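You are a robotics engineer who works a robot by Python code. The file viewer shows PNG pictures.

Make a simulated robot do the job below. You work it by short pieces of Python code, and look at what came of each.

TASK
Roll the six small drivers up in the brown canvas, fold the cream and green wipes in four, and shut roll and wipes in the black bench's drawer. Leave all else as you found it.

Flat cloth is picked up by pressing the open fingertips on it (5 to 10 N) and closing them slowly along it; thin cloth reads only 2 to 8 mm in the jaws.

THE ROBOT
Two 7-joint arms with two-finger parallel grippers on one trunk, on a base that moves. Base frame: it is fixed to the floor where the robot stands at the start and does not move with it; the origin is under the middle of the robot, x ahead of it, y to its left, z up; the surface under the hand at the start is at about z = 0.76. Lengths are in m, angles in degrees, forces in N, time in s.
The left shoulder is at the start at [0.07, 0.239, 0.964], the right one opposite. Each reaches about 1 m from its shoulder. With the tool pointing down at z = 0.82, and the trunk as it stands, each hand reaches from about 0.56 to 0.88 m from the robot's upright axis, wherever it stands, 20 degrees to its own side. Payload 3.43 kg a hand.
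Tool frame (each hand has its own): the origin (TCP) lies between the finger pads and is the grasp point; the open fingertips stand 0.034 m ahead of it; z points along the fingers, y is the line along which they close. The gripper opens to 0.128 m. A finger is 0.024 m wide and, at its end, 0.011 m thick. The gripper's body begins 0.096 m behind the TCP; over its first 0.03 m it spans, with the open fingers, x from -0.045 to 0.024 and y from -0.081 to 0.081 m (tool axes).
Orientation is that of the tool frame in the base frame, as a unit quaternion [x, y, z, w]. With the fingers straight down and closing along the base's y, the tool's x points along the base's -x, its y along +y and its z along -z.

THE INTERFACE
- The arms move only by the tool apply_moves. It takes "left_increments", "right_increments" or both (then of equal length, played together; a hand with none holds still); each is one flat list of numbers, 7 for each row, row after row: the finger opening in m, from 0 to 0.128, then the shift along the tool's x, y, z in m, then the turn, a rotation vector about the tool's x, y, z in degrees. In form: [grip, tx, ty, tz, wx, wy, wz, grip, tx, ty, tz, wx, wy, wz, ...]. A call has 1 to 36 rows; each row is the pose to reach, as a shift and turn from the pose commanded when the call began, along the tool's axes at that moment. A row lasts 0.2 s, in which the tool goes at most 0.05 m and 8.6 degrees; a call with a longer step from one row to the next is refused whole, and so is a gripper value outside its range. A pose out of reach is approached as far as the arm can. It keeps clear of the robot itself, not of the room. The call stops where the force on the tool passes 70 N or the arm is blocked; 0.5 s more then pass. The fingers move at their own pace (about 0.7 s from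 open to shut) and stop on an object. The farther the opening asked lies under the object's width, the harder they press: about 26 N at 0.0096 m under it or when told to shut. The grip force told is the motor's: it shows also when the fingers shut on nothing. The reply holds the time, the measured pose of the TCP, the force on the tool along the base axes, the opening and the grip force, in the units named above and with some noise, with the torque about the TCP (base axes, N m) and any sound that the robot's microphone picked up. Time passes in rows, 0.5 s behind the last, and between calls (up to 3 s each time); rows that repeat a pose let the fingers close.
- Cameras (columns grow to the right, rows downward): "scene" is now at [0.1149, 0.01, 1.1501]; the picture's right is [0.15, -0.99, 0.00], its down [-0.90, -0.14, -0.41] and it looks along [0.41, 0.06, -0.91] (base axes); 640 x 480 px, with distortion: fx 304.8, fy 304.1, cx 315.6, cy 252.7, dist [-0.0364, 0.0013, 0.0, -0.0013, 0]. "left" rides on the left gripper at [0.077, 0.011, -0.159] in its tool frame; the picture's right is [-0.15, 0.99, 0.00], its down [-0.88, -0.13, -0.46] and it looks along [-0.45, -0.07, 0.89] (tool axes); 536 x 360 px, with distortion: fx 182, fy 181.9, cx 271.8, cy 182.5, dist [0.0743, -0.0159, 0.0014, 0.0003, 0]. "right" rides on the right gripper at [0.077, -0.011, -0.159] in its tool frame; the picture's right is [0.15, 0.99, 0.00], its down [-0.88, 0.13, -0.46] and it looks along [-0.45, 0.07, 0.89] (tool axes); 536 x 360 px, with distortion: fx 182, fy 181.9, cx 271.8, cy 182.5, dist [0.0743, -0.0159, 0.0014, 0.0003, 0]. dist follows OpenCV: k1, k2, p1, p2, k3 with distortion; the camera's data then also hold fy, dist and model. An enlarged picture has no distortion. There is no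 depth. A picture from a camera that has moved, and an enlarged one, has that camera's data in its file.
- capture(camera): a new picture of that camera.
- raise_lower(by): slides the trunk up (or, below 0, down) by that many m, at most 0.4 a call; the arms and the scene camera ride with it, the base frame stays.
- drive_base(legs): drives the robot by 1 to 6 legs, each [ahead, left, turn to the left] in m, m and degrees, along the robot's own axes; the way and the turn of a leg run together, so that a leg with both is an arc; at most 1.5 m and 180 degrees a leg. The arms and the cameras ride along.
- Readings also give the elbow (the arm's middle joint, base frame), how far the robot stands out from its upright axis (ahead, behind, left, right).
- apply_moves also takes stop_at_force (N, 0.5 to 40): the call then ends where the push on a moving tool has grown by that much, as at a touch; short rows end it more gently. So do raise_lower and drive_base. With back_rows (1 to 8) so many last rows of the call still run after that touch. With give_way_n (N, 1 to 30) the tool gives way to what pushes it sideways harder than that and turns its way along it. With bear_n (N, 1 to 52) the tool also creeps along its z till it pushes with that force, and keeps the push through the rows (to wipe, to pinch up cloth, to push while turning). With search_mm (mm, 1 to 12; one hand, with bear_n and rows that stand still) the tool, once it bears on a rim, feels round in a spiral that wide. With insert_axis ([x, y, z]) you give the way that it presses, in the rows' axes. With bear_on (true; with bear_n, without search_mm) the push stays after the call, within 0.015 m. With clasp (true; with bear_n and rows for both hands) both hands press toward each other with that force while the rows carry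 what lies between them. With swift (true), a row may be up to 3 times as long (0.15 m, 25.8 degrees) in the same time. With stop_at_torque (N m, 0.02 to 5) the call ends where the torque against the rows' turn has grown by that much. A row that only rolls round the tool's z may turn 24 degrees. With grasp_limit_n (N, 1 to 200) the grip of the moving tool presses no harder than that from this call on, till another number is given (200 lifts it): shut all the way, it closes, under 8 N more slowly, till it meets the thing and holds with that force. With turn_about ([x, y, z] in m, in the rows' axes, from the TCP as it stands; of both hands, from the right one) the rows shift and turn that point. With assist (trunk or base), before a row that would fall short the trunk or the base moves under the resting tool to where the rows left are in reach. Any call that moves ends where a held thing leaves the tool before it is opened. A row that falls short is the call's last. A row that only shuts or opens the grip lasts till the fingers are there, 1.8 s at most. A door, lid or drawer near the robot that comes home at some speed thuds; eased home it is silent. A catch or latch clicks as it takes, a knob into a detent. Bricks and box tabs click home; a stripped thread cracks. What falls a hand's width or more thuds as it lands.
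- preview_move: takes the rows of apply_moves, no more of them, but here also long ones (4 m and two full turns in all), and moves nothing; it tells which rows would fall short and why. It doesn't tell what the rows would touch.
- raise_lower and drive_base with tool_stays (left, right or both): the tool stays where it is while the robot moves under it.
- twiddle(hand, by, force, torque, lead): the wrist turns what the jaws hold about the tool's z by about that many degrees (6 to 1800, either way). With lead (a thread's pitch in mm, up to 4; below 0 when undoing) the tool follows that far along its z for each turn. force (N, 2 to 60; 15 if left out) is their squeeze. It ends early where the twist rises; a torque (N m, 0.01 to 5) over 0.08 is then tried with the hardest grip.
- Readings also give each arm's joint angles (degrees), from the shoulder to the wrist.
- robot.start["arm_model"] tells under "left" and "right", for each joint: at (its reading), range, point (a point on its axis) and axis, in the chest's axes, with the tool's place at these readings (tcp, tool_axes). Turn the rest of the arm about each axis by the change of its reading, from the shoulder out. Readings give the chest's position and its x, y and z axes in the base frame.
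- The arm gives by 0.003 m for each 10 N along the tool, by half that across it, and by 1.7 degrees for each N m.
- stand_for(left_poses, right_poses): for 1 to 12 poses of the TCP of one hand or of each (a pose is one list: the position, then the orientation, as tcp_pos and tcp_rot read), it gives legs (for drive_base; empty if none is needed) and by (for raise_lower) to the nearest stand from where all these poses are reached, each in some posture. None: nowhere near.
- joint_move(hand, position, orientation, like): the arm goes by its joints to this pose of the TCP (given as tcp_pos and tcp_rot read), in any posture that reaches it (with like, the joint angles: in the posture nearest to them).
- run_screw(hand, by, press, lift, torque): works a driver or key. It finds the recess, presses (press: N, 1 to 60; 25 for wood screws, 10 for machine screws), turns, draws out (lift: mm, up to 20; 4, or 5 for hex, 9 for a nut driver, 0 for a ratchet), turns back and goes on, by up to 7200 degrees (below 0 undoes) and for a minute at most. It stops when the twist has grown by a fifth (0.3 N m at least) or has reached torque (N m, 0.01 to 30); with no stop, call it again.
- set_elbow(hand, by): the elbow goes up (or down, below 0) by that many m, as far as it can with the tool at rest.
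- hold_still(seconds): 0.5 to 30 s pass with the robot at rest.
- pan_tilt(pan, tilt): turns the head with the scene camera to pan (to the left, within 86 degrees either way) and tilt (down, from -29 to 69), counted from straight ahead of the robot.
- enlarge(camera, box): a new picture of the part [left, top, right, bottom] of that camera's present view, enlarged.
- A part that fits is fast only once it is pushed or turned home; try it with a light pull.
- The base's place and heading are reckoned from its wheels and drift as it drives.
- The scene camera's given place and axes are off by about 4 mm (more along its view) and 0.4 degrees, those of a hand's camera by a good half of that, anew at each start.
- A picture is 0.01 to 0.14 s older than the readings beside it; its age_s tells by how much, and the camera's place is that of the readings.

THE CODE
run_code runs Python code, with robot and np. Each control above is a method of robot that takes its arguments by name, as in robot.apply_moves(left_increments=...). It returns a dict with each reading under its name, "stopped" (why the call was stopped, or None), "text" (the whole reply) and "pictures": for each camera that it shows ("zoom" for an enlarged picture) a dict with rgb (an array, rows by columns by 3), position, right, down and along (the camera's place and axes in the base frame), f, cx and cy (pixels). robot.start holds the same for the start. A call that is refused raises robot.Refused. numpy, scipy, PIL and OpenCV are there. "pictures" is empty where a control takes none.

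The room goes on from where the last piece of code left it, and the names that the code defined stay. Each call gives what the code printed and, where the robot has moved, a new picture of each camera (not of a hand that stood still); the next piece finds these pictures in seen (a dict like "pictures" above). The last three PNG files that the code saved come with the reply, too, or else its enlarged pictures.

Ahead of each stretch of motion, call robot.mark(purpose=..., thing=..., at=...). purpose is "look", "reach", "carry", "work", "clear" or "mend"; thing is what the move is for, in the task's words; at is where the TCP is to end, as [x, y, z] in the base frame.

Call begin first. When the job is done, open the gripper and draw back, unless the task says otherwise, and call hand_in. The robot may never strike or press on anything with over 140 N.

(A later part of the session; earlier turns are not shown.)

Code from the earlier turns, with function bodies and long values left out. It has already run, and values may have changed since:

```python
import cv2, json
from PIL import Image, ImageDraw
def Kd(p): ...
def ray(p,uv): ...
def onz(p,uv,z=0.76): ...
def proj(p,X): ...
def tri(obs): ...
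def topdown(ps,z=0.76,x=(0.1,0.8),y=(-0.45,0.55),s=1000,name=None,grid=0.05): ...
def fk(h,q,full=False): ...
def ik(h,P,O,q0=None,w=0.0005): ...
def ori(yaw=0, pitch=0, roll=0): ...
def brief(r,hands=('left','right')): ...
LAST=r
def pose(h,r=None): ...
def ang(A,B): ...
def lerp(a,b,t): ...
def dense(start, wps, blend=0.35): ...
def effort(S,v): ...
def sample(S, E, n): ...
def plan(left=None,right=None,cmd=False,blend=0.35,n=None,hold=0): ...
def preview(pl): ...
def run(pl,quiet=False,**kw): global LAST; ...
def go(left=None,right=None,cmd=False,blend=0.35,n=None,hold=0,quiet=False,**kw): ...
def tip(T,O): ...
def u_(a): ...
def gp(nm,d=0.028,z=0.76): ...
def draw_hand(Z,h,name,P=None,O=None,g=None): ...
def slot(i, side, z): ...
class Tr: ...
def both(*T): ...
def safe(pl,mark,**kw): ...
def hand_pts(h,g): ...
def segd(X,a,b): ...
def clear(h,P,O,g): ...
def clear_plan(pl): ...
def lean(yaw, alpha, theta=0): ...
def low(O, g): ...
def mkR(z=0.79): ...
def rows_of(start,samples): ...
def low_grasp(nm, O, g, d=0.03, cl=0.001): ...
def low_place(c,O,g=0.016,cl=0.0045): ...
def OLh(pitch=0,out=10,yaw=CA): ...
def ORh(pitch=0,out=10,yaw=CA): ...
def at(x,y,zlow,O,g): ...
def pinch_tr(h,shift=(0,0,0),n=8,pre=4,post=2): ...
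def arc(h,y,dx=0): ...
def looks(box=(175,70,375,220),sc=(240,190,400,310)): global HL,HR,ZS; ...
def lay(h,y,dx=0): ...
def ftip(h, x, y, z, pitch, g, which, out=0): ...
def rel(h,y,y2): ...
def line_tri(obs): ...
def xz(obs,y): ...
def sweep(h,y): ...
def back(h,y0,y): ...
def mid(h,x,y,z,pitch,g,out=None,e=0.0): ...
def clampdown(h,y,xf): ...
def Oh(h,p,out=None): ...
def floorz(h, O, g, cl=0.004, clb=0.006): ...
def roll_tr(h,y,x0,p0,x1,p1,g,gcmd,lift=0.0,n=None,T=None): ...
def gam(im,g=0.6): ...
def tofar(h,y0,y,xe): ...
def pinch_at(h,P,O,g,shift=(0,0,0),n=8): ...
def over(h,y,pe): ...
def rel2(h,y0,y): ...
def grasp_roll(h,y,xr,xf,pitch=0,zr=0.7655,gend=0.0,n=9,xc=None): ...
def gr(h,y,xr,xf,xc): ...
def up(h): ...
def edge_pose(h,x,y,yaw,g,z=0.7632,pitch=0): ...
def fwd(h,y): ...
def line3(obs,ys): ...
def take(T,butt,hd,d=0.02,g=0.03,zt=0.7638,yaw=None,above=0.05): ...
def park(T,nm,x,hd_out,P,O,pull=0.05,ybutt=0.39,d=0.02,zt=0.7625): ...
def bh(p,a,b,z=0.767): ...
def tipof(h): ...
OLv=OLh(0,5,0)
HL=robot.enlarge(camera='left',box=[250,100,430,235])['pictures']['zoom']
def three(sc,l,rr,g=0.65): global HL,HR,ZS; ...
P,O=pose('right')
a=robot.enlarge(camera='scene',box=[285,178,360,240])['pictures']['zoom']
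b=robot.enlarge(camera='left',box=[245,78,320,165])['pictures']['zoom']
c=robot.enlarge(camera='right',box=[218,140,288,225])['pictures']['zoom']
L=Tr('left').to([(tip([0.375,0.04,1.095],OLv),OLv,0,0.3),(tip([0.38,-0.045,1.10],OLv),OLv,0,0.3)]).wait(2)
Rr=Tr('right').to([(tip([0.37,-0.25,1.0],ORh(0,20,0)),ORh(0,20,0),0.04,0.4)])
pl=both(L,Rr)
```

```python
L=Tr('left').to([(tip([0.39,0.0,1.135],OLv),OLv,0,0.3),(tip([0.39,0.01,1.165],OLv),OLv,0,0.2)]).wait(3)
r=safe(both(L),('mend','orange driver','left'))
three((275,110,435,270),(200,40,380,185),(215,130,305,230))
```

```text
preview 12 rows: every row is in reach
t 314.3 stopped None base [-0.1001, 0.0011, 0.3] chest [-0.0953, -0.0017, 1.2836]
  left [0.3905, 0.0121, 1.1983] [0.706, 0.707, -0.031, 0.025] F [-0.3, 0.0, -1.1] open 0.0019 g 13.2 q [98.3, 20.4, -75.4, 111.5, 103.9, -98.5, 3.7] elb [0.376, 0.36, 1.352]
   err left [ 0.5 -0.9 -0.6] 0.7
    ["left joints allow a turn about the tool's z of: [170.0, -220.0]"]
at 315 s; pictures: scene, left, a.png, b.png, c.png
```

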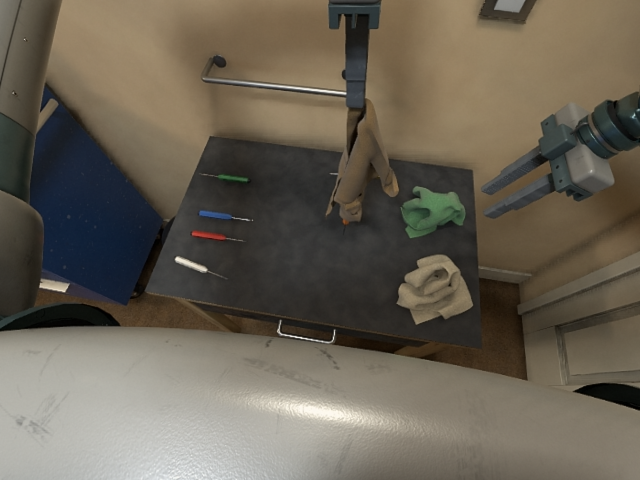

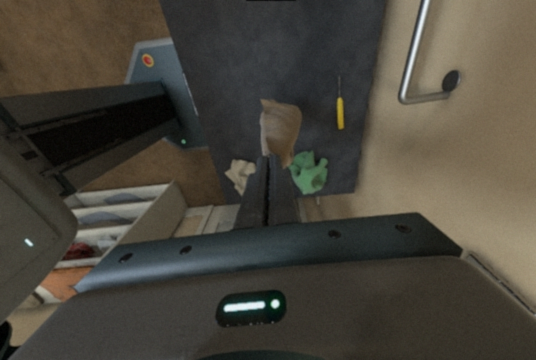

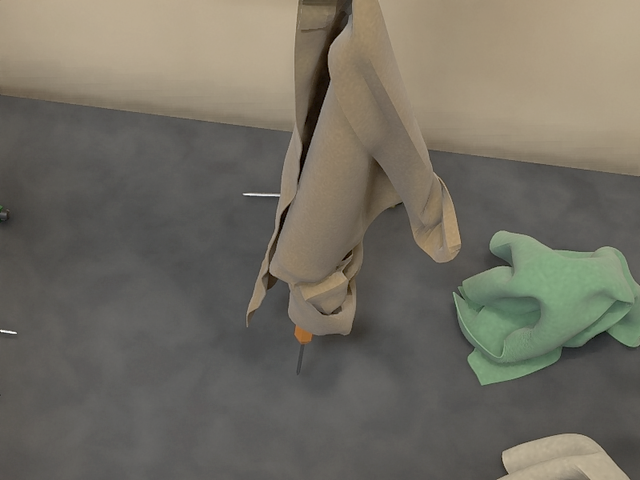

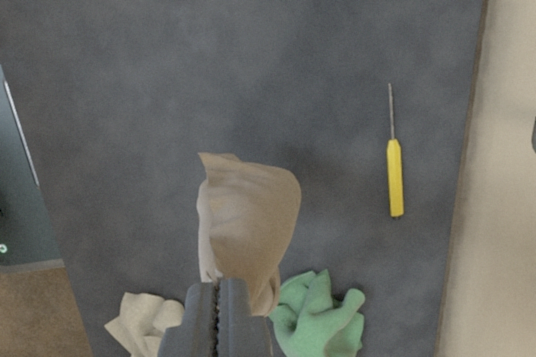

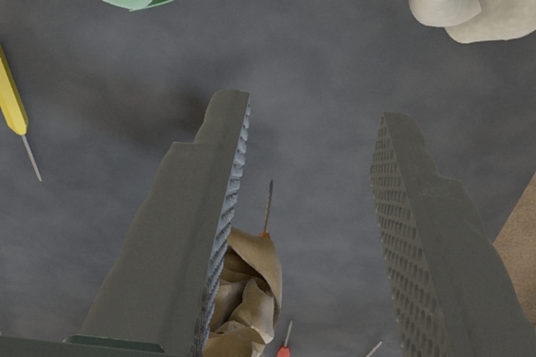

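```python
import inspect
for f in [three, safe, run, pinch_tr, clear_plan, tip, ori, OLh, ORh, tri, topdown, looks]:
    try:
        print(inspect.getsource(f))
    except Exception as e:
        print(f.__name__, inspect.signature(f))
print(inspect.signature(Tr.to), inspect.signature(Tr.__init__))
print(pose('left'), pose('right'))
```

```text
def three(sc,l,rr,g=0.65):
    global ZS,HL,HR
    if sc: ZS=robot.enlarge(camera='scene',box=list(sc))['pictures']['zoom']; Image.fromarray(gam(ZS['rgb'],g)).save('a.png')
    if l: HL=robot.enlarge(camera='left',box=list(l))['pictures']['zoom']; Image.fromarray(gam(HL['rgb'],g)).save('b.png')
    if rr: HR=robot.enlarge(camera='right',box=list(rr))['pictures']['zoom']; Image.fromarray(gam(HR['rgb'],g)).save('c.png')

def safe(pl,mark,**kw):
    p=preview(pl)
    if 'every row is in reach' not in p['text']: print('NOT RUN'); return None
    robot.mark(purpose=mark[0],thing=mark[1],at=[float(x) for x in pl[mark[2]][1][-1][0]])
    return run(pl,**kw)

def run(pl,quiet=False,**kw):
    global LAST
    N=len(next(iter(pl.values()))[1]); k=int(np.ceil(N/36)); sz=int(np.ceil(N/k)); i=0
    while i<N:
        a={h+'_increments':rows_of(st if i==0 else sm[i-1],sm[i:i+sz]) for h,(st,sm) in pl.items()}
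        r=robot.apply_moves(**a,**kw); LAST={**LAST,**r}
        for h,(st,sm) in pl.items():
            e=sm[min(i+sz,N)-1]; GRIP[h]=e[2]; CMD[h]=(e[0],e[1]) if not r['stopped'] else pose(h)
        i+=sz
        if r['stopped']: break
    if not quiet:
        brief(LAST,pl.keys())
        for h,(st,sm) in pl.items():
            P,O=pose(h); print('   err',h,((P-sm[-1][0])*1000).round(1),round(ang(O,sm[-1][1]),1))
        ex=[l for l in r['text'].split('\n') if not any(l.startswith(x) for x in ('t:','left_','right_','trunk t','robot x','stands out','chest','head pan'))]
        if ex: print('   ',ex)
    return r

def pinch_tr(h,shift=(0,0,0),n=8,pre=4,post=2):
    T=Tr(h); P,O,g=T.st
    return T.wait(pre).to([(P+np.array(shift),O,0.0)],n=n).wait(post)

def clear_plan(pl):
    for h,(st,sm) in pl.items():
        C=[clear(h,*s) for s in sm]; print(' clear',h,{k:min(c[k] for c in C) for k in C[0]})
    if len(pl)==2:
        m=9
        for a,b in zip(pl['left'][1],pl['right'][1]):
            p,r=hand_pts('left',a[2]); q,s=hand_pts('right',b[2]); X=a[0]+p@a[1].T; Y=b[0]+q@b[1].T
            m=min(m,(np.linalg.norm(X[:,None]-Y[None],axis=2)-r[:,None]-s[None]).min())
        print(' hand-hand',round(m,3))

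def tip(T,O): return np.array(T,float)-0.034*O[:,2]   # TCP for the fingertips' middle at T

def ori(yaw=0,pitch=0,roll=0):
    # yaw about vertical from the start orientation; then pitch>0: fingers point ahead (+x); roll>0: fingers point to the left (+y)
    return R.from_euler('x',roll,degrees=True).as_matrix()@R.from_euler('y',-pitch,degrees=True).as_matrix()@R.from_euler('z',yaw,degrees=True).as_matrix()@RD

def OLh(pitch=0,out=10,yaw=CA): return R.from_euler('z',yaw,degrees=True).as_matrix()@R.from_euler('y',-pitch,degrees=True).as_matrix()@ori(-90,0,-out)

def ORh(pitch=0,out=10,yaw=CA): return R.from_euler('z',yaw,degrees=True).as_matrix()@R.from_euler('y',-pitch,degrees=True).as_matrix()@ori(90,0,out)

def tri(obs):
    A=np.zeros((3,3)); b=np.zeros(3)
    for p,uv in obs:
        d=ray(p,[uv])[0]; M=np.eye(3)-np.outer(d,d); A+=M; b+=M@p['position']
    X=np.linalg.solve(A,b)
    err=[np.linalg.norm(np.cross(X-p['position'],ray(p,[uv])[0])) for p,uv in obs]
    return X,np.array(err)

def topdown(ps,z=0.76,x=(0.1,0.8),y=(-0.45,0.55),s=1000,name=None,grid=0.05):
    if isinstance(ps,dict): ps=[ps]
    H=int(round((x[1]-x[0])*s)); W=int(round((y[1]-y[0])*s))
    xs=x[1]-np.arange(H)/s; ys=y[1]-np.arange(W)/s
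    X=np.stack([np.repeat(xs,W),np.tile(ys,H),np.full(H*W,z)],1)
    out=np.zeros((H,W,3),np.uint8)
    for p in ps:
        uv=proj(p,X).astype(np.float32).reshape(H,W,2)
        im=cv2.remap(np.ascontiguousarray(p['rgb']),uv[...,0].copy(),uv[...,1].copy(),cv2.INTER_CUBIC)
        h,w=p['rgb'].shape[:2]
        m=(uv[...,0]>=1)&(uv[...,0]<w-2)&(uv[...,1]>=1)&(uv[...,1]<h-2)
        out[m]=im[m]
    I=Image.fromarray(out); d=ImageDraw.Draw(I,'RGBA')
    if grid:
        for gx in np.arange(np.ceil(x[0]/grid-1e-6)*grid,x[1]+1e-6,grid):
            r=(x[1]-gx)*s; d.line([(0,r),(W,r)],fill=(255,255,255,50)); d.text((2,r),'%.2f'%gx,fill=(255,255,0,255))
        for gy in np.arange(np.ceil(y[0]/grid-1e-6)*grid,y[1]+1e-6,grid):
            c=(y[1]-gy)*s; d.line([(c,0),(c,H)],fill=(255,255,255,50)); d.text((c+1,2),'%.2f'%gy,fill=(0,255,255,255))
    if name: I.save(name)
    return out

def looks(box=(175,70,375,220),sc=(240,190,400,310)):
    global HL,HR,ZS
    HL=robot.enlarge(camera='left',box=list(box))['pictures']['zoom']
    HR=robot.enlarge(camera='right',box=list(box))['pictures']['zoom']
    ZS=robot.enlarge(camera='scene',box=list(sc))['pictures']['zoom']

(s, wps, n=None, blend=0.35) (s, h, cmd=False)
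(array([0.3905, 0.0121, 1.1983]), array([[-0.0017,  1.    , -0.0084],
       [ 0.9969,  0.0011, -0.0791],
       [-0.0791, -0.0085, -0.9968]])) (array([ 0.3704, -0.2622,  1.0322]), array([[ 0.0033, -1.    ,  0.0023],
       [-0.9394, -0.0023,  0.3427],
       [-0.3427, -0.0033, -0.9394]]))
at 315 s; pictures: none, as the robot has not moved
```

```python
S=robot.capture(camera='scene')['pictures']['scene']
Image.fromarray(gam(S['rgb'],0.7)).resize((1280,960),Image.LANCZOS).save('a.png')
HR=robot.enlarge(camera='right',box=[100,40,436,300])['pictures']['zoom']; Image.fromarray(gam(HR['rgb'],0.65)).save('c.png')
ZS=robot.enlarge(camera='scene',box=[230,140,400,290])['pictures']['zoom']; Image.fromarray(gam(ZS['rgb'],0.65)).save('b.png')
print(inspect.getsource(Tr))
```

```text
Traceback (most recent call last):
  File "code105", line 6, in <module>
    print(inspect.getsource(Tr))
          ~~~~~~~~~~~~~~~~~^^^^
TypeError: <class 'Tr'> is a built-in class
at 319 s; pictures: a.png, c.png, b.png
```

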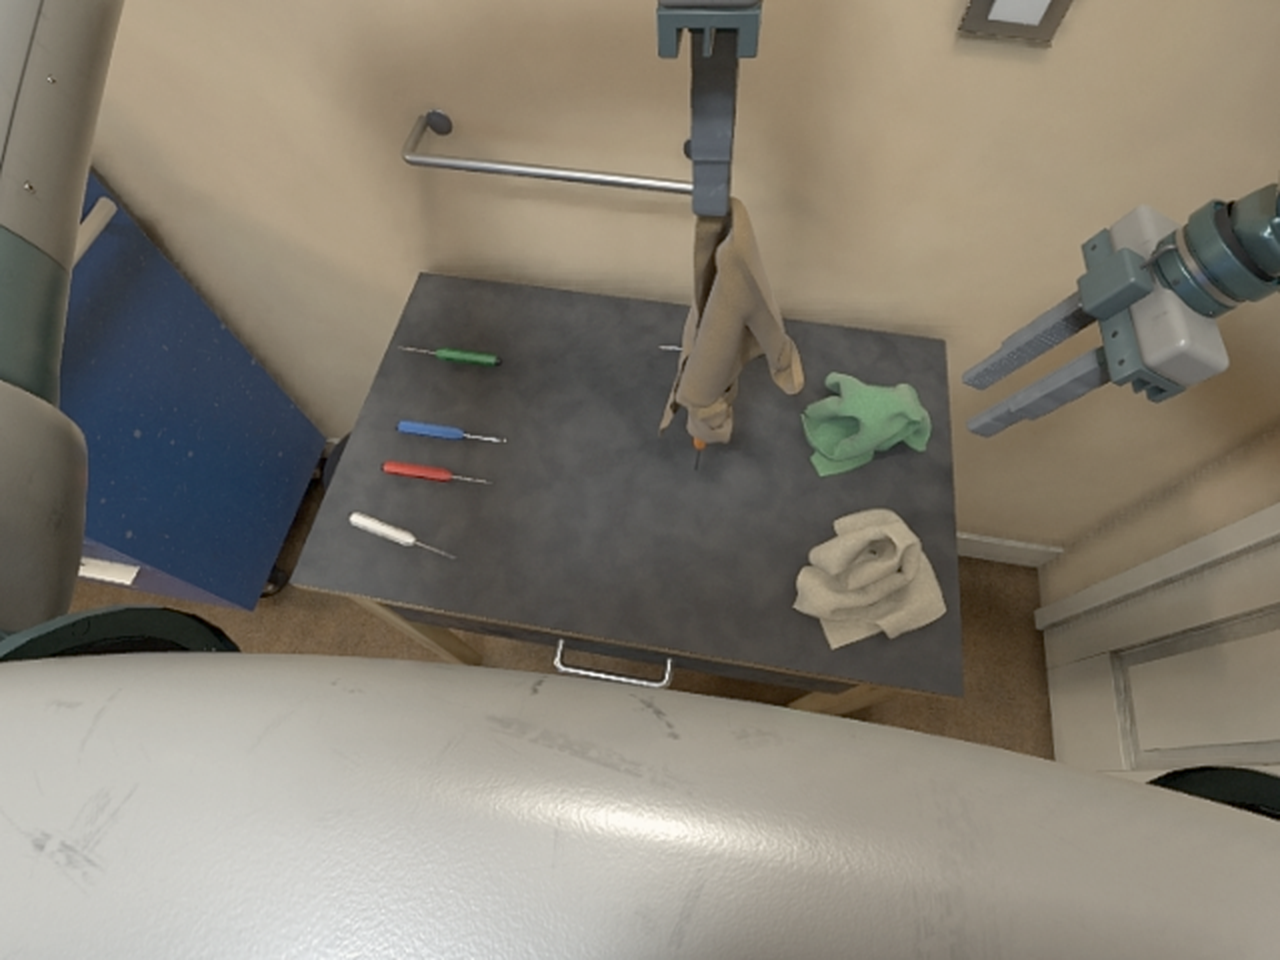

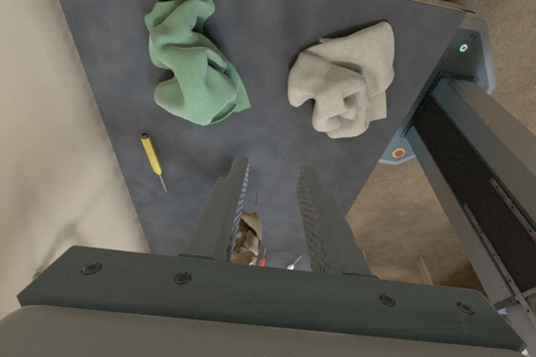

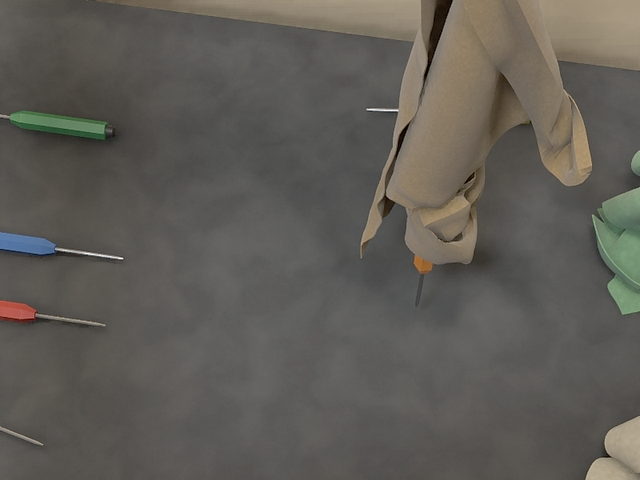

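```python
three((325,190,385,240),(220,130,320,230),(230,160,290,215),g=0.6)
print(ZS['rgb'].shape,HL['rgb'].shape,HR['rgb'].shape)
```

```text
(480, 640, 3) (357, 536, 3) (357, 536, 3)
at 322 s; pictures: a.png, b.png, c.png
```

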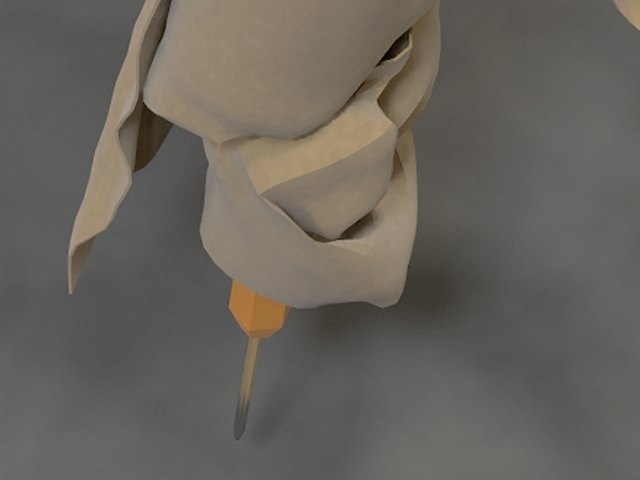

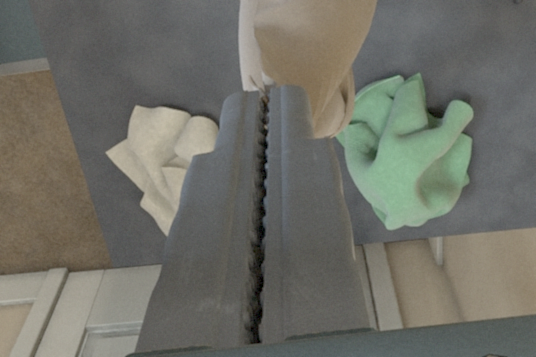

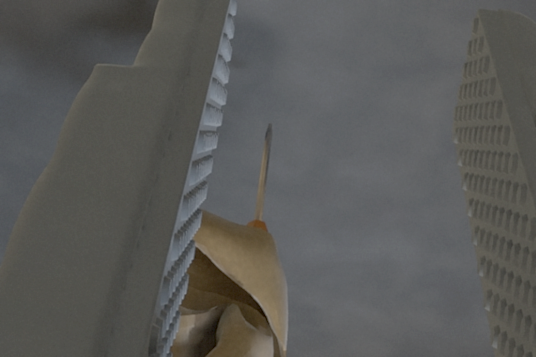

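```python
tp,e=tri([(ZS,(238,437)),(HR,(270,124))]); print(tp,e)
fr,e=tri([(ZS,(255,334)),(HR,(258,221))]); print(fr,e)
d=fr-tp; print(np.linalg.norm(d),d/np.linalg.norm(d))
print(LAST['left_force'] if 'left_force' in LAST else [k for k in LAST])
```

```text
[ 0.3793 -0.012   0.7925] [0.0025 0.0025]
[ 0.3789 -0.0113  0.8473] [0.0024 0.0024]
0.05480497071701033 [-0.0064  0.0115  0.9999]
[-0.3, 0.0, -1.1]
at 322 s; pictures: none, as the robot has not moved
```

```python
PL,OL=pose('left')
O75=ORh(0,75,0)
TL=Tr('left').to([(PL+[0,0,0.09],OL,0.0)],n=10)
TR=Tr('right').to([(tip((0.381,-0.13,0.945),ORh(0,55,0)),ORh(0,55,0),0.04),(tip((0.381,-0.06,0.937),O75),O75,0.04)])
pl=both(TL,TR); print(len(pl['left'][1])); preview(pl); clear_plan(pl)
```

```text
10
preview 10 rows: every row is in reach
 clear left {'wall': 0.2322, 'rail': 0.2714, 'table': 0.4089}
 clear right {'wall': 0.243, 'rail': 0.2207, 'table': 0.1177}
 hand-hand 0.251
at 323 s; pictures: scene
```

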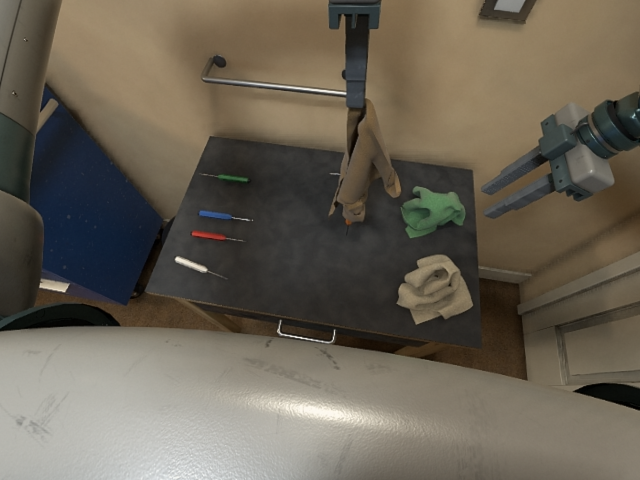

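```python
r=safe(pl,('mend','orange driver wedged in the canvas','right'))
three((290,110,430,230),None,(200,110,340,220),g=0.6)
```

```text
preview 10 rows: every row is in reach
t 325.6 stopped None base [-0.1001, 0.0011, 0.3] chest [-0.0954, -0.0013, 1.282]
  left [0.3903, 0.0129, 1.2887] [0.706, 0.707, -0.031, 0.025] F [0.0, 0.4, -0.8] open 0.0019 g 13.6 q [109.0, 19.6, -75.0, 104.4, 113.7, -100.7, 0.3] elb [0.358, 0.354, 1.425]
  right [0.3813, -0.0926, 0.9452] [-0.561, 0.562, 0.43, 0.429] F [-1.1, -0.9, -2.4] open 0.04 g 0.0 q [34.9, 52.4, -60.4, 110.2, 127.8, -39.6, -79.8] elb [0.147, -0.561, 1.059]
   err left [-0.2  0.8  0.4] 0.0
   err right [ 0.3  0.2 -0.6] 0.2
    ["left joints allow a turn about the tool's z of: [170.0, -210.0]", "right joints allow a turn about the tool's z of: [280.0, -100.0]"]
at 326 s; pictures: scene, right, left, a.png, c.png
```

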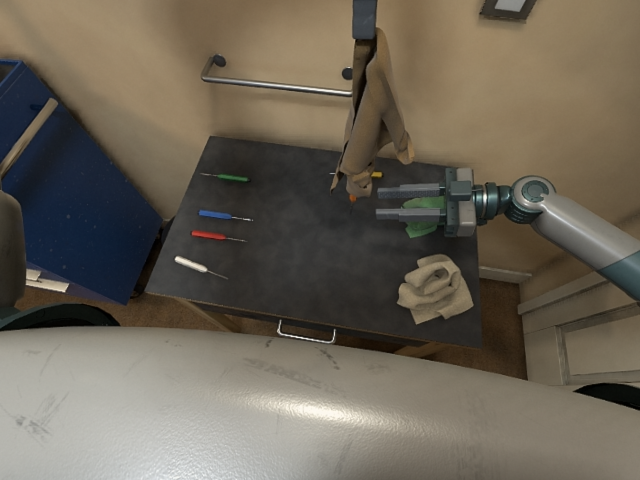

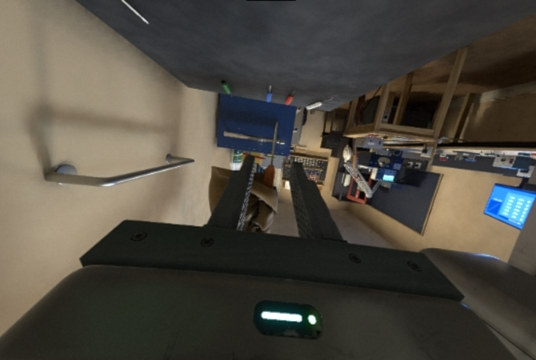

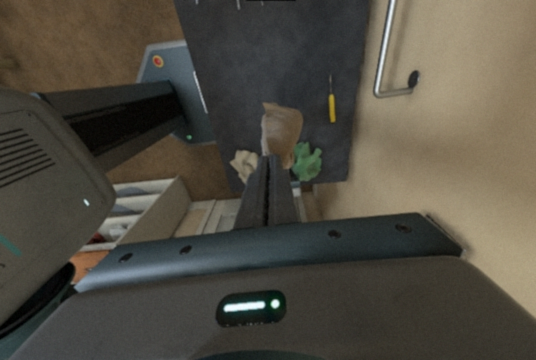

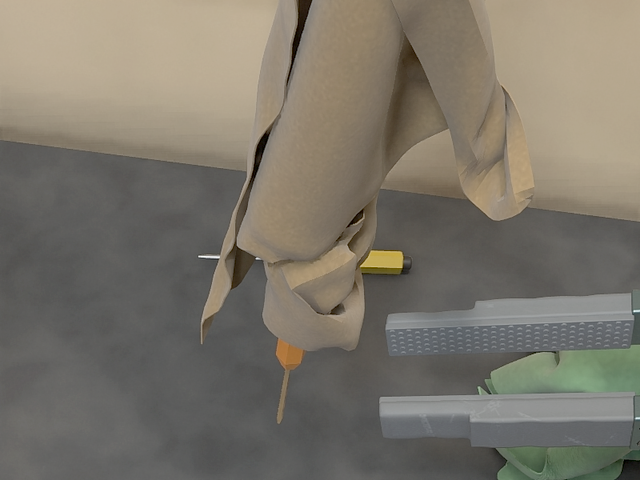

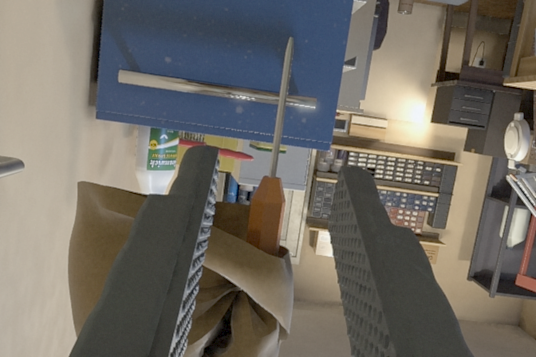

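```python
tp,e=tri([(ZS,(279,422)),(HR,(291,37))]); print(tp,e)
fr,e=tri([(ZS,(288,369)),(HR,(273,177))]); print(fr,e)
for uv in [(263,240),(250,243),(280,258),(240,295)]:
    d=ray(HR,[uv])[0]; t=(fr[1]-0.008-HR['position'][1])/d[1]; print(uv,HR['position']+t*d)
Z=robot.enlarge(camera='right',box=[215,160,305,235])['pictures']['zoom']; Image.fromarray(gam(Z['rgb'],0.5)).resize((1072,714),Image.LANCZOS).save('c.png')
Z=robot.enlarge(camera='scene',box=[330,150,390,205])['pictures']['zoom']; Image.fromarray(gam(Z['rgb'],0.6)).save('a.png')
```

```text
[ 0.38   -0.0127  0.8819] [0.0002 0.0002]
[ 0.3785 -0.0118  0.9391] [0.0007 0.0007]
(263, 240) [ 0.38   -0.0198  0.9657]
(250, 243) [ 0.3852 -0.0198  0.9677]
(280, 258) [ 0.3717 -0.0198  0.9726]
(240, 295) [ 0.3865 -0.0198  0.9911]
at 326 s; pictures: c.png, a.png
```

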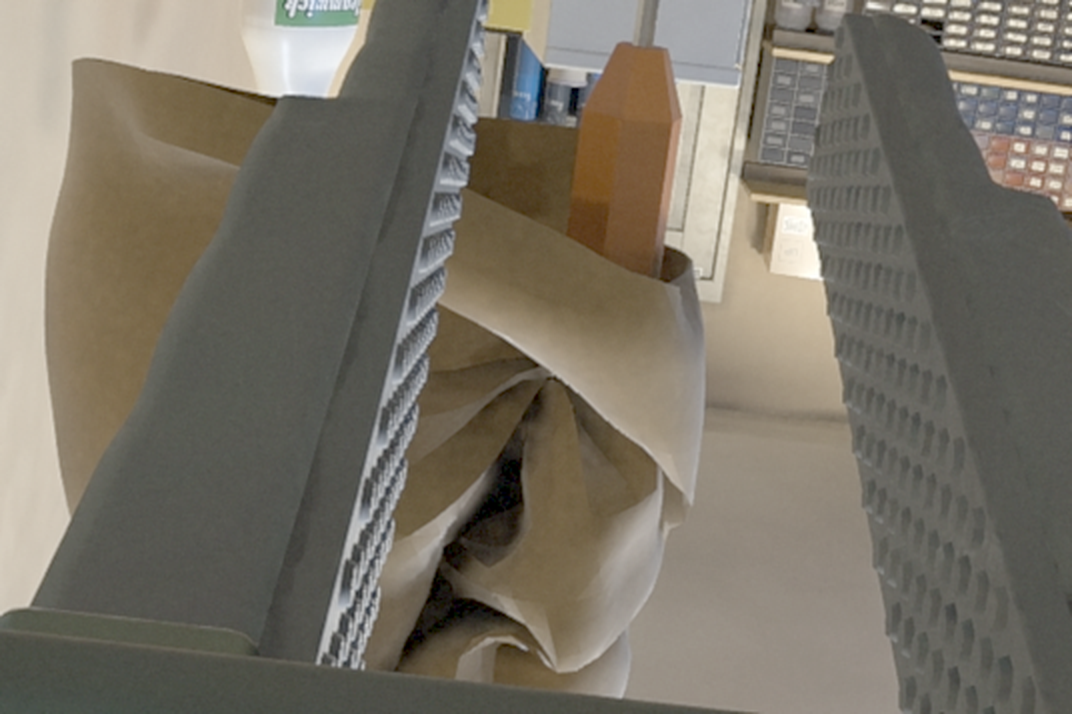

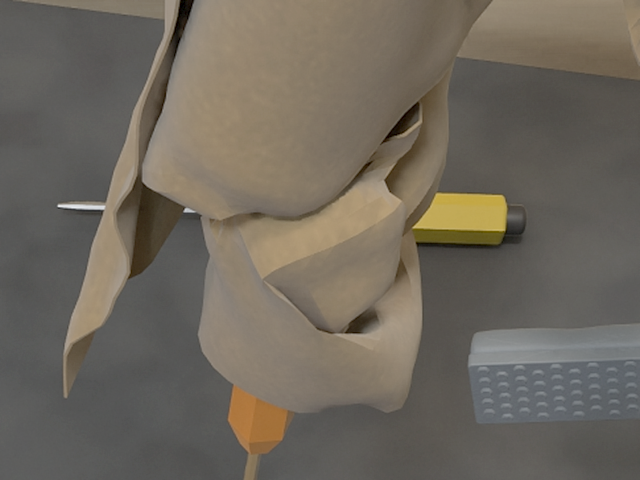

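```python
Pg=tip(np.array([0.3795,-0.012,0.924])+0.007*O75[:,2],O75)
TR=Tr('right').to([(Pg,O75,0.022)],n=4).to([(Pg,O75,0.0)],n=1)
r=safe(both(TR),('mend','orange driver wedged in the canvas','right'),grasp_limit_n=200)
three((290,110,430,230),None,(200,110,340,220),g=0.6)
```

```text
preview 5 rows: every row is in reach
t 327.2 stopped None base [-0.1001, 0.0011, 0.3] chest [-0.0954, -0.0011, 1.282]
  right [0.3791, -0.0385, 0.9313] [0.561, -0.559, -0.431, -0.432] F [-1.0, -1.3, -2.7] open 0.0019 g 25.7 q [36.0, 46.6, -63.9, 110.0, 121.0, -35.1, -75.0] elb [0.168, -0.53, 1.035]
   err right [-0.4 -0.4  0.3] 0.3
    ["right joints allow a turn about the tool's z of: [280.0, -110.0]"]
at 328 s; pictures: scene, right, a.png, c.png
```

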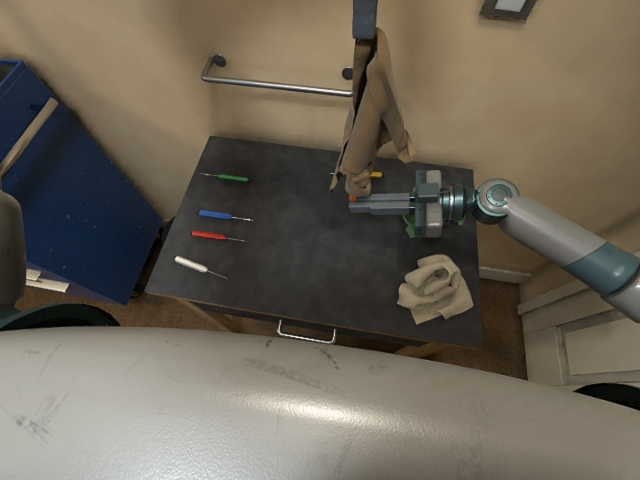

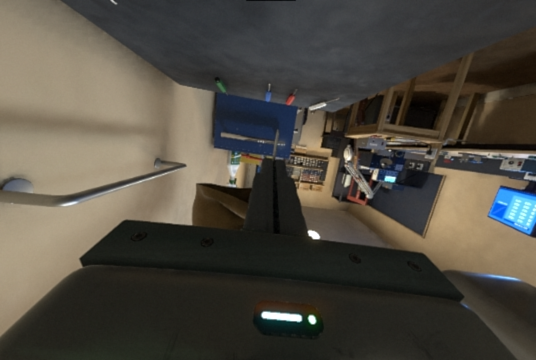

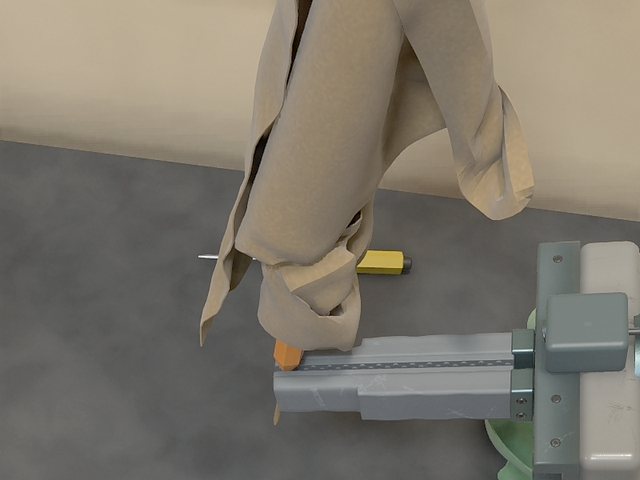

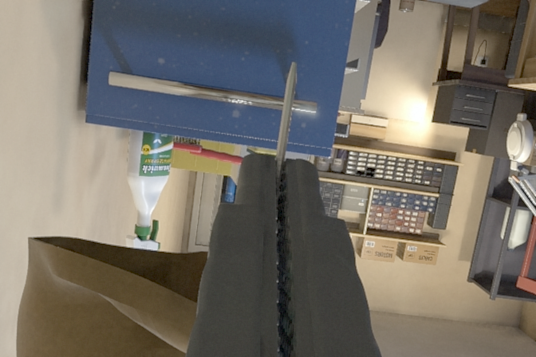

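```python
PL,OL=pose('left')
TL=Tr('left').to([(PL+[-0.005,-0.01,0.10],OL,0.0)],n=12)
r=safe(both(TL),('mend','canvas off the orange driver','left'),stop_at_force=10)
print(LAST['right_force'])
three((290,80,450,230),None,(200,110,340,220),g=0.6)
```

```text
preview 12 rows: every row is in reach
t 331.7 stopped stopped in row 10 (left hand): the force on the tool changed by as much as was asked; the commanded pose now lies on the row's line, as far along as the tool got base [-0.1001, 0.0011, 0.3] chest [-0.0952, -0.0011, 1.283]
  left [0.3869, 0.0052, 1.3588] [0.707, 0.706, -0.031, 0.026] F [-0.3, -1.0, -5.0] open 0.0019 g 12.7 q [119.4, 18.1, -79.1, 96.8, 121.8, -100.3, -4.4] elb [0.329, 0.343, 1.494]
   err left [  1.7   2.4 -30.1] 0.2
    ["left joints allow a turn about the tool's z of: [170.0, -210.0]", "stopped in row 10 (left hand): the force on the tool changed by as much as was asked; the commanded pose now lies on the row's line, as far along as the tool got"]
[-0.8, -0.6, 2.1]
at 332 s; pictures: scene, right, left, a.png, c.png
```

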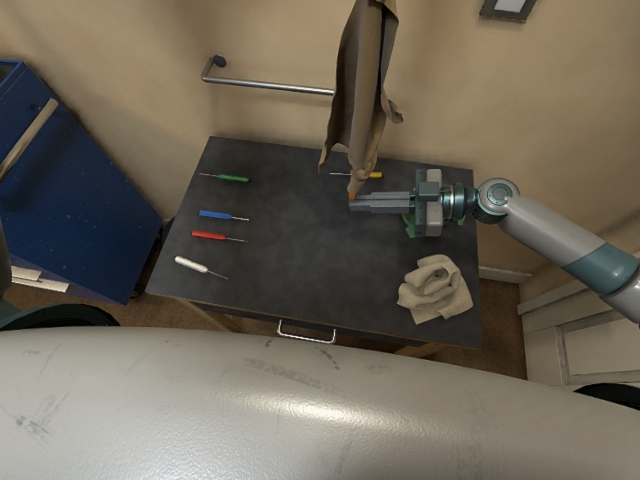

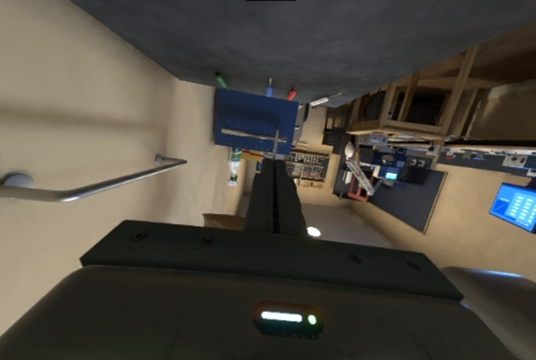

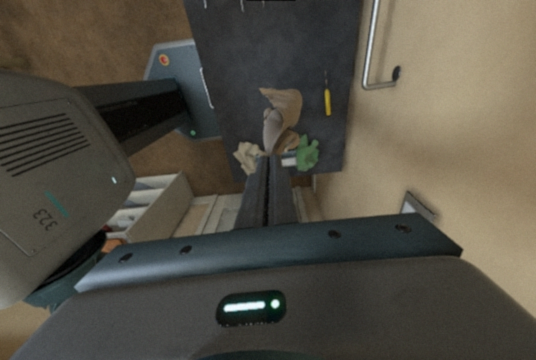

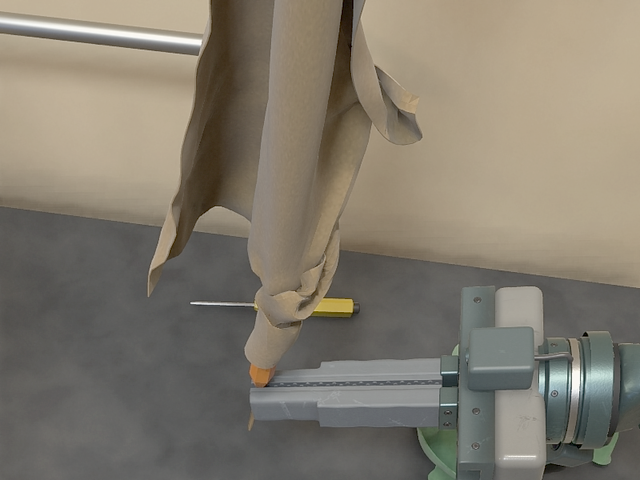

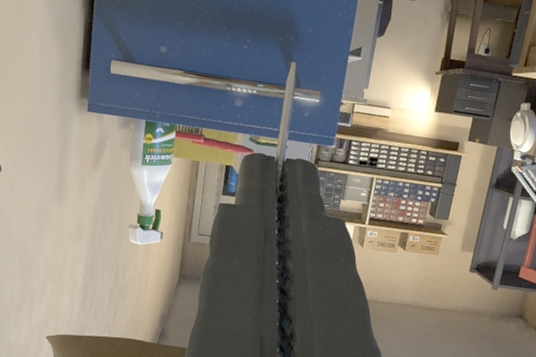

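```python
Z=robot.enlarge(camera='scene',box=[325,135,395,205])['pictures']['zoom']; Image.fromarray(gam(Z['rgb'],0.6)).resize((1280,960),Image.LANCZOS).save('a.png')
Z2=robot.enlarge(camera='right',box=[190,170,350,260])['pictures']['zoom']; Image.fromarray(gam(Z2['rgb'],0.5)).save('c.png')
Z3=robot.enlarge(camera='left',box=[230,80,330,170])['pictures']['zoom']; Image.fromarray(gam(Z3['rgb'],0.6)).save('b.png')
```

```text
at 336 s; pictures: a.png, c.png, b.png
```

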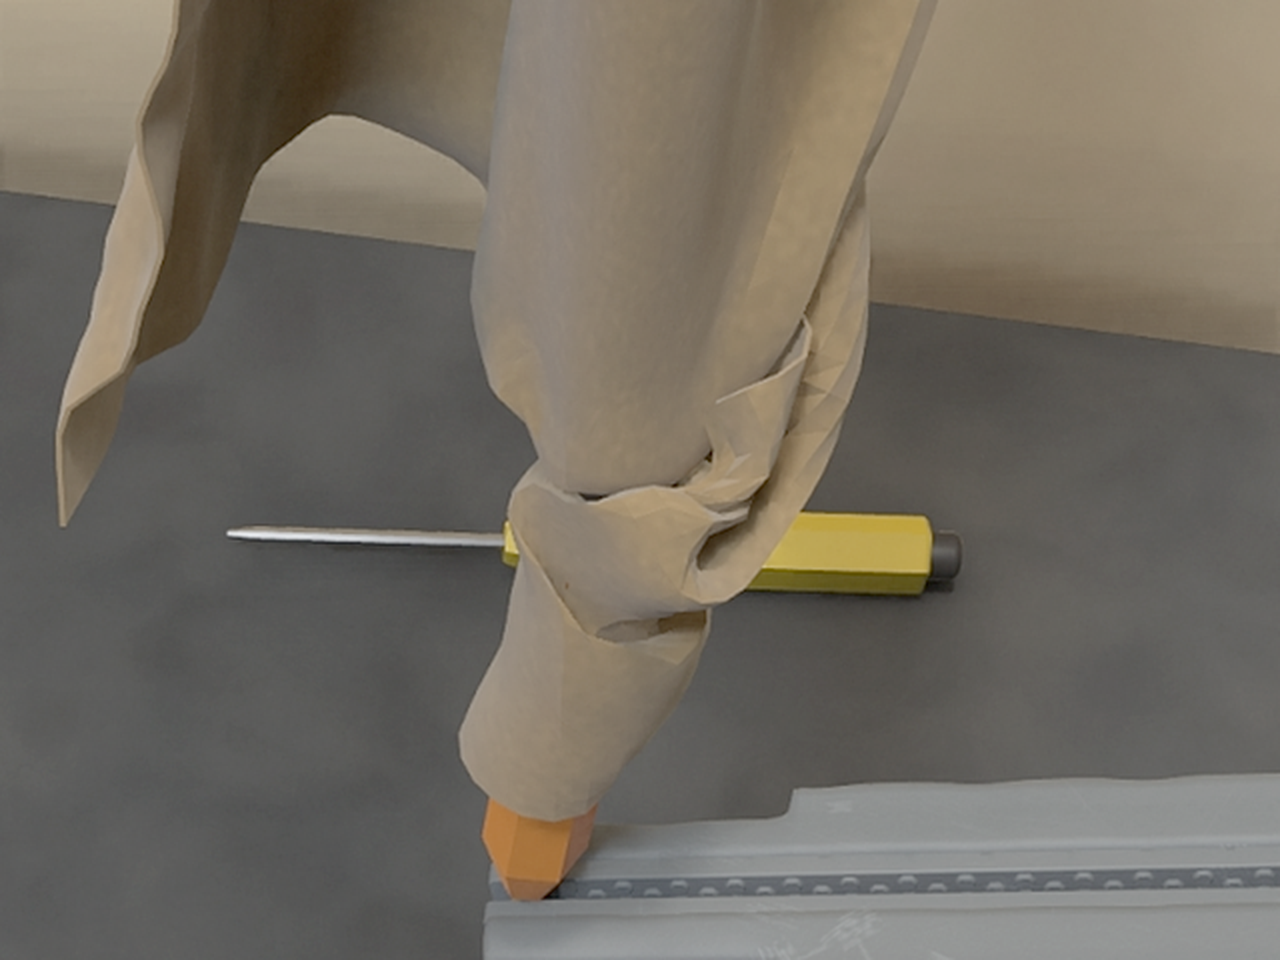

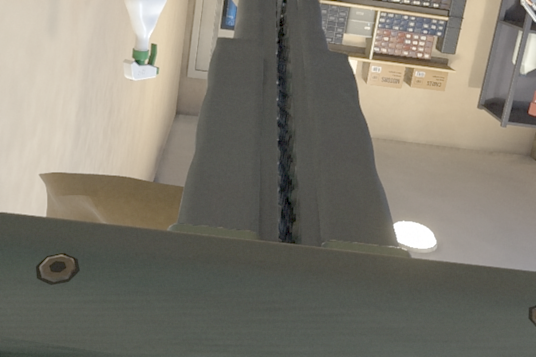

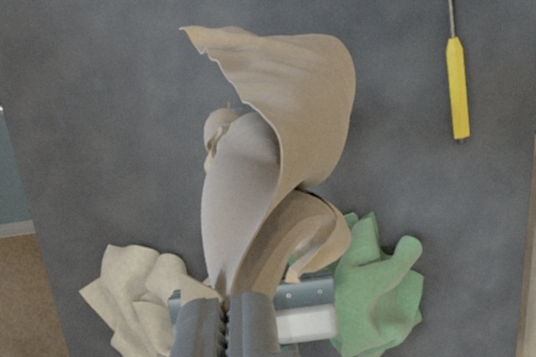

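```python
PL,OL=pose('left')
TL=Tr('left').wait(2).to([(PL+[-0.002,-0.004,0.07],OL,0.0)],n=14)
r=safe(both(TL),('mend','canvas off the orange driver','left'),stop_at_force=16,grasp_limit_n=200)
print(LAST['right_force'],LAST['right_tcp_pos'] if 'right_tcp_pos' in LAST else '')
three((310,110,420,220),None,(200,110,340,220),g=0.6)
```

```text
preview 16 rows: every row is in reach
t 342.8 stopped None base [-0.1001, 0.0011, 0.3] chest [-0.0957, -0.0013, 1.2832]
  left [0.3837, 0.0013, 1.4306] [0.707, 0.706, -0.03, 0.025] F [-0.1, 0.1, -0.8] open 0.0016 g 25.8 q [126.5, 15.6, -79.7, 87.0, 127.1, -104.8, -8.9] elb [0.304, 0.325, 1.539]
   err left [-1.2  0.1  1.8] 0.2
    ["left joints allow a turn about the tool's z of: [170.0, -210.0]"]
[-1.4, -0.2, -2.5] [0.38, -0.038, 0.935]
at 343 s; pictures: scene, left, a.png, c.png
```

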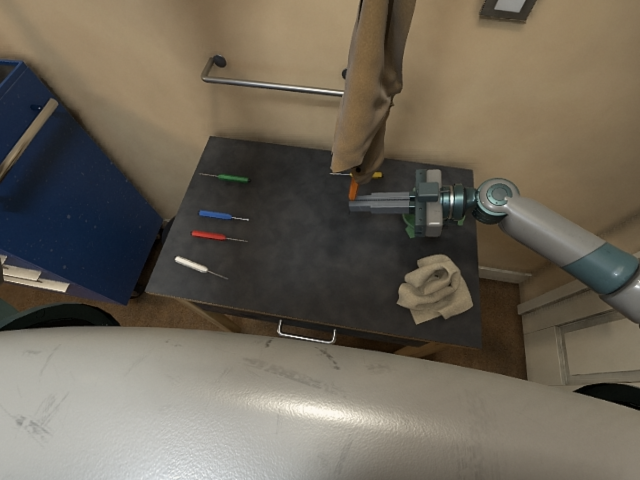

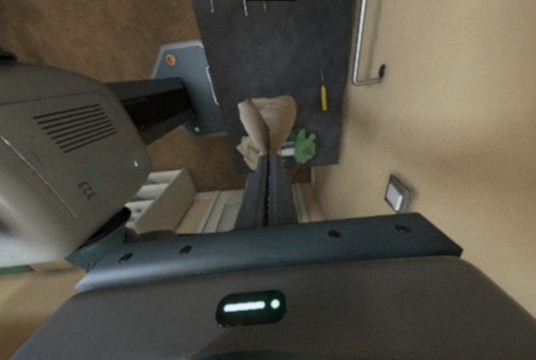

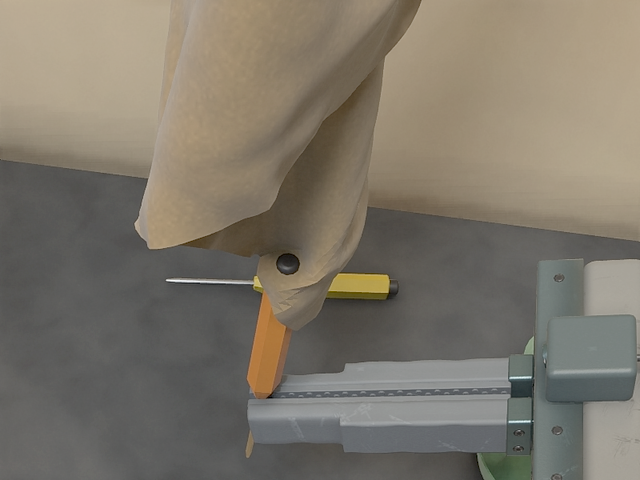

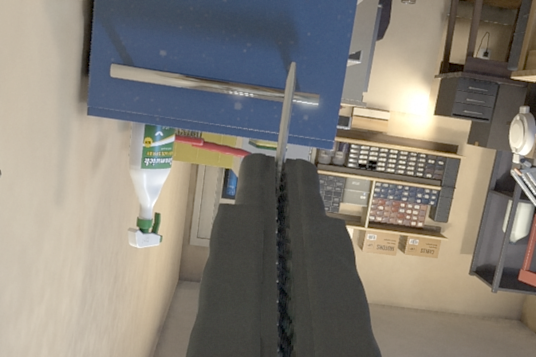

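```python
Z=robot.enlarge(camera='scene',box=[320,140,400,205])['pictures']['zoom']; Image.fromarray(gam(Z['rgb'],0.6)).save('a.png')
Z=robot.enlarge(camera='scene',box=[240,0,520,210])['pictures']['zoom']; Image.fromarray(gam(Z['rgb'],0.6)).save('c.png')
Z3=robot.enlarge(camera='left',box=[220,80,320,170])['pictures']['zoom']; Image.fromarray(gam(Z3['rgb'],0.6)).save('b.png')
print(pose('right'))
```

```text
(array([ 0.38 , -0.038,  0.935]), array([[ 0.0009, -1.    ,  0.0011],
       [-0.2451,  0.0009,  0.9695],
       [-0.9695, -0.0011, -0.2451]]))
at 346 s; pictures: a.png, c.png, b.png
```

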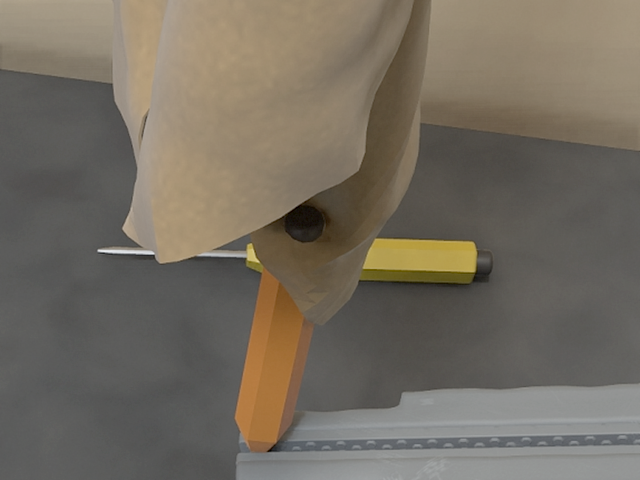

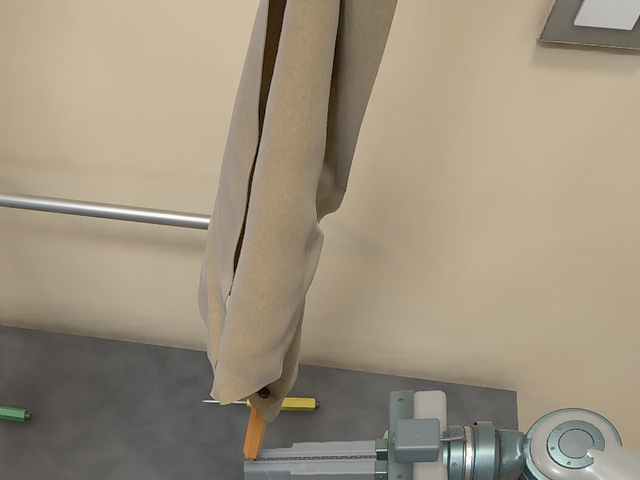

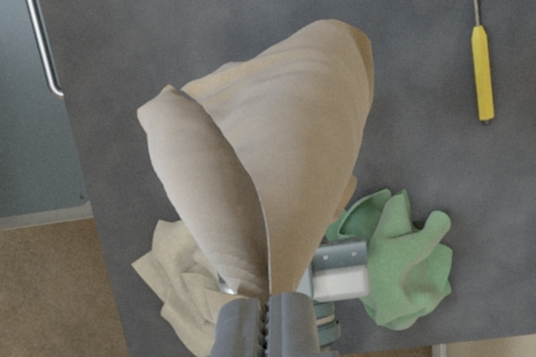

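```python
S=robot.capture(camera='scene')['pictures']['scene']
topdown(S,0.765,(0.1,0.72),(-0.4,0.48),1200,'a.png');
```

```text
at 346 s; pictures: a.png
```

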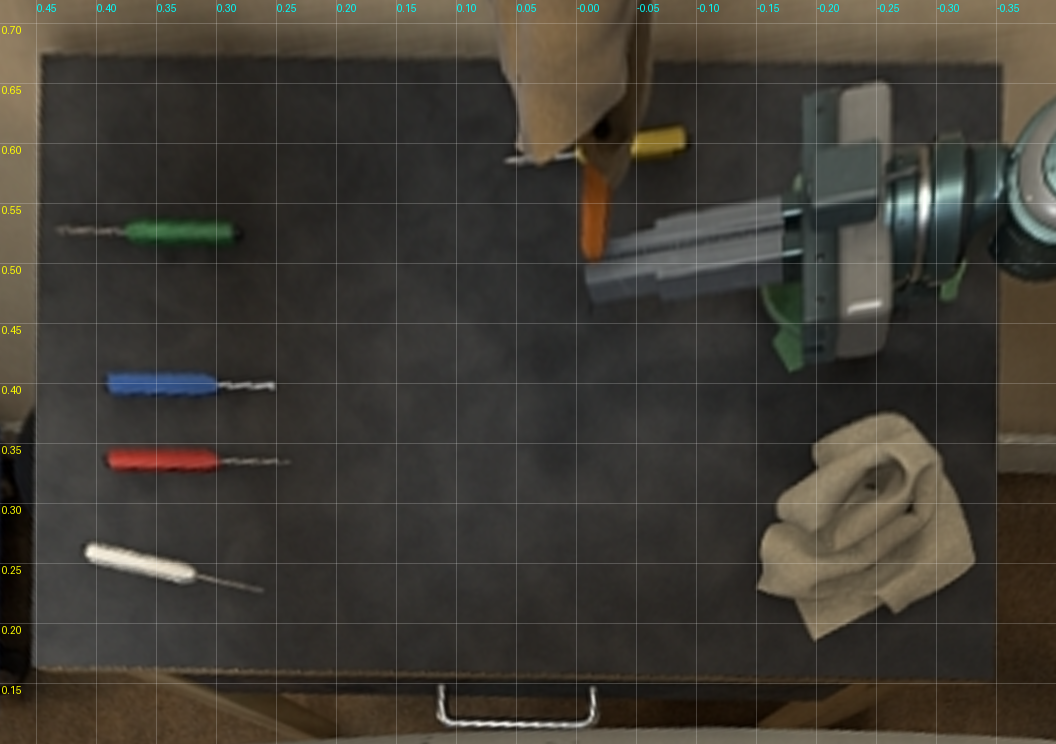

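```python
PL,OL=pose('left'); PR,OR=pose('right')
O65=ORh(0,64,0)
TL=Tr('left').to([(PL+[0,0,0.035],OL,0.0)],n=6)
TR=Tr('right').to([(tip((0.38,-0.035,0.868),O65),O65,0.0)],n=6)
pl=both(TL,TR); clear_plan(pl)
r=safe(pl,('mend','orange driver out of the canvas','right'),stop_at_force=10)
three((290,80,450,230),(220,80,320,170),None,g=0.6)
```

```text
clear left {'wall': 0.2392, 'rail': 0.4523, 'table': 0.6395}
 clear right {'wall': 0.244, 'rail': 0.2138, 'table': 0.091}
 hand-hand 0.421
preview 6 rows: every row is in reach
t 348.3 stopped stopped in row 6 (right hand): the force on the tool changed by as much as was asked; the commanded pose now lies on the row's line, as far along as the tool got base [-0.1001, 0.0011, 0.3] chest [-0.0956, -0.0012, 1.2835]
  left [0.3842, 0.0017, 1.4524] [0.707, 0.706, -0.03, 0.025] F [0.4, 0.1, -7.4] open 0.0016 g 26.6 q [130.2, 15.1, -82.9, 83.6, 129.9, -104.8, -12.0] elb [0.289, 0.32, 1.56]
  right [0.3808, -0.0602, 0.9004] [0.588, -0.587, -0.392, -0.395] F [0.3, 0.0, 7.6] open 0.0022 g 25.6 q [38.7, 48.5, -68.0, 109.3, 114.1, -35.6, -69.7] elb [0.172, -0.54, 1.052]
   err left [  0.5   0.4 -13.2] 0.0
   err right [ 0.8  5.4 17.5] 3.6
    ["left joints allow a turn about the tool's z of: [160.0, -210.0]", "right joints allow a turn about the tool's z of: [280.0, -110.0]", "stopped in row 6 (right hand): the force on the tool changed by as much as was asked; the commanded pose now lies on the row's line, as far along as the tool got"]
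at 349 s; pictures: scene, right, left, a.png, b.png
```

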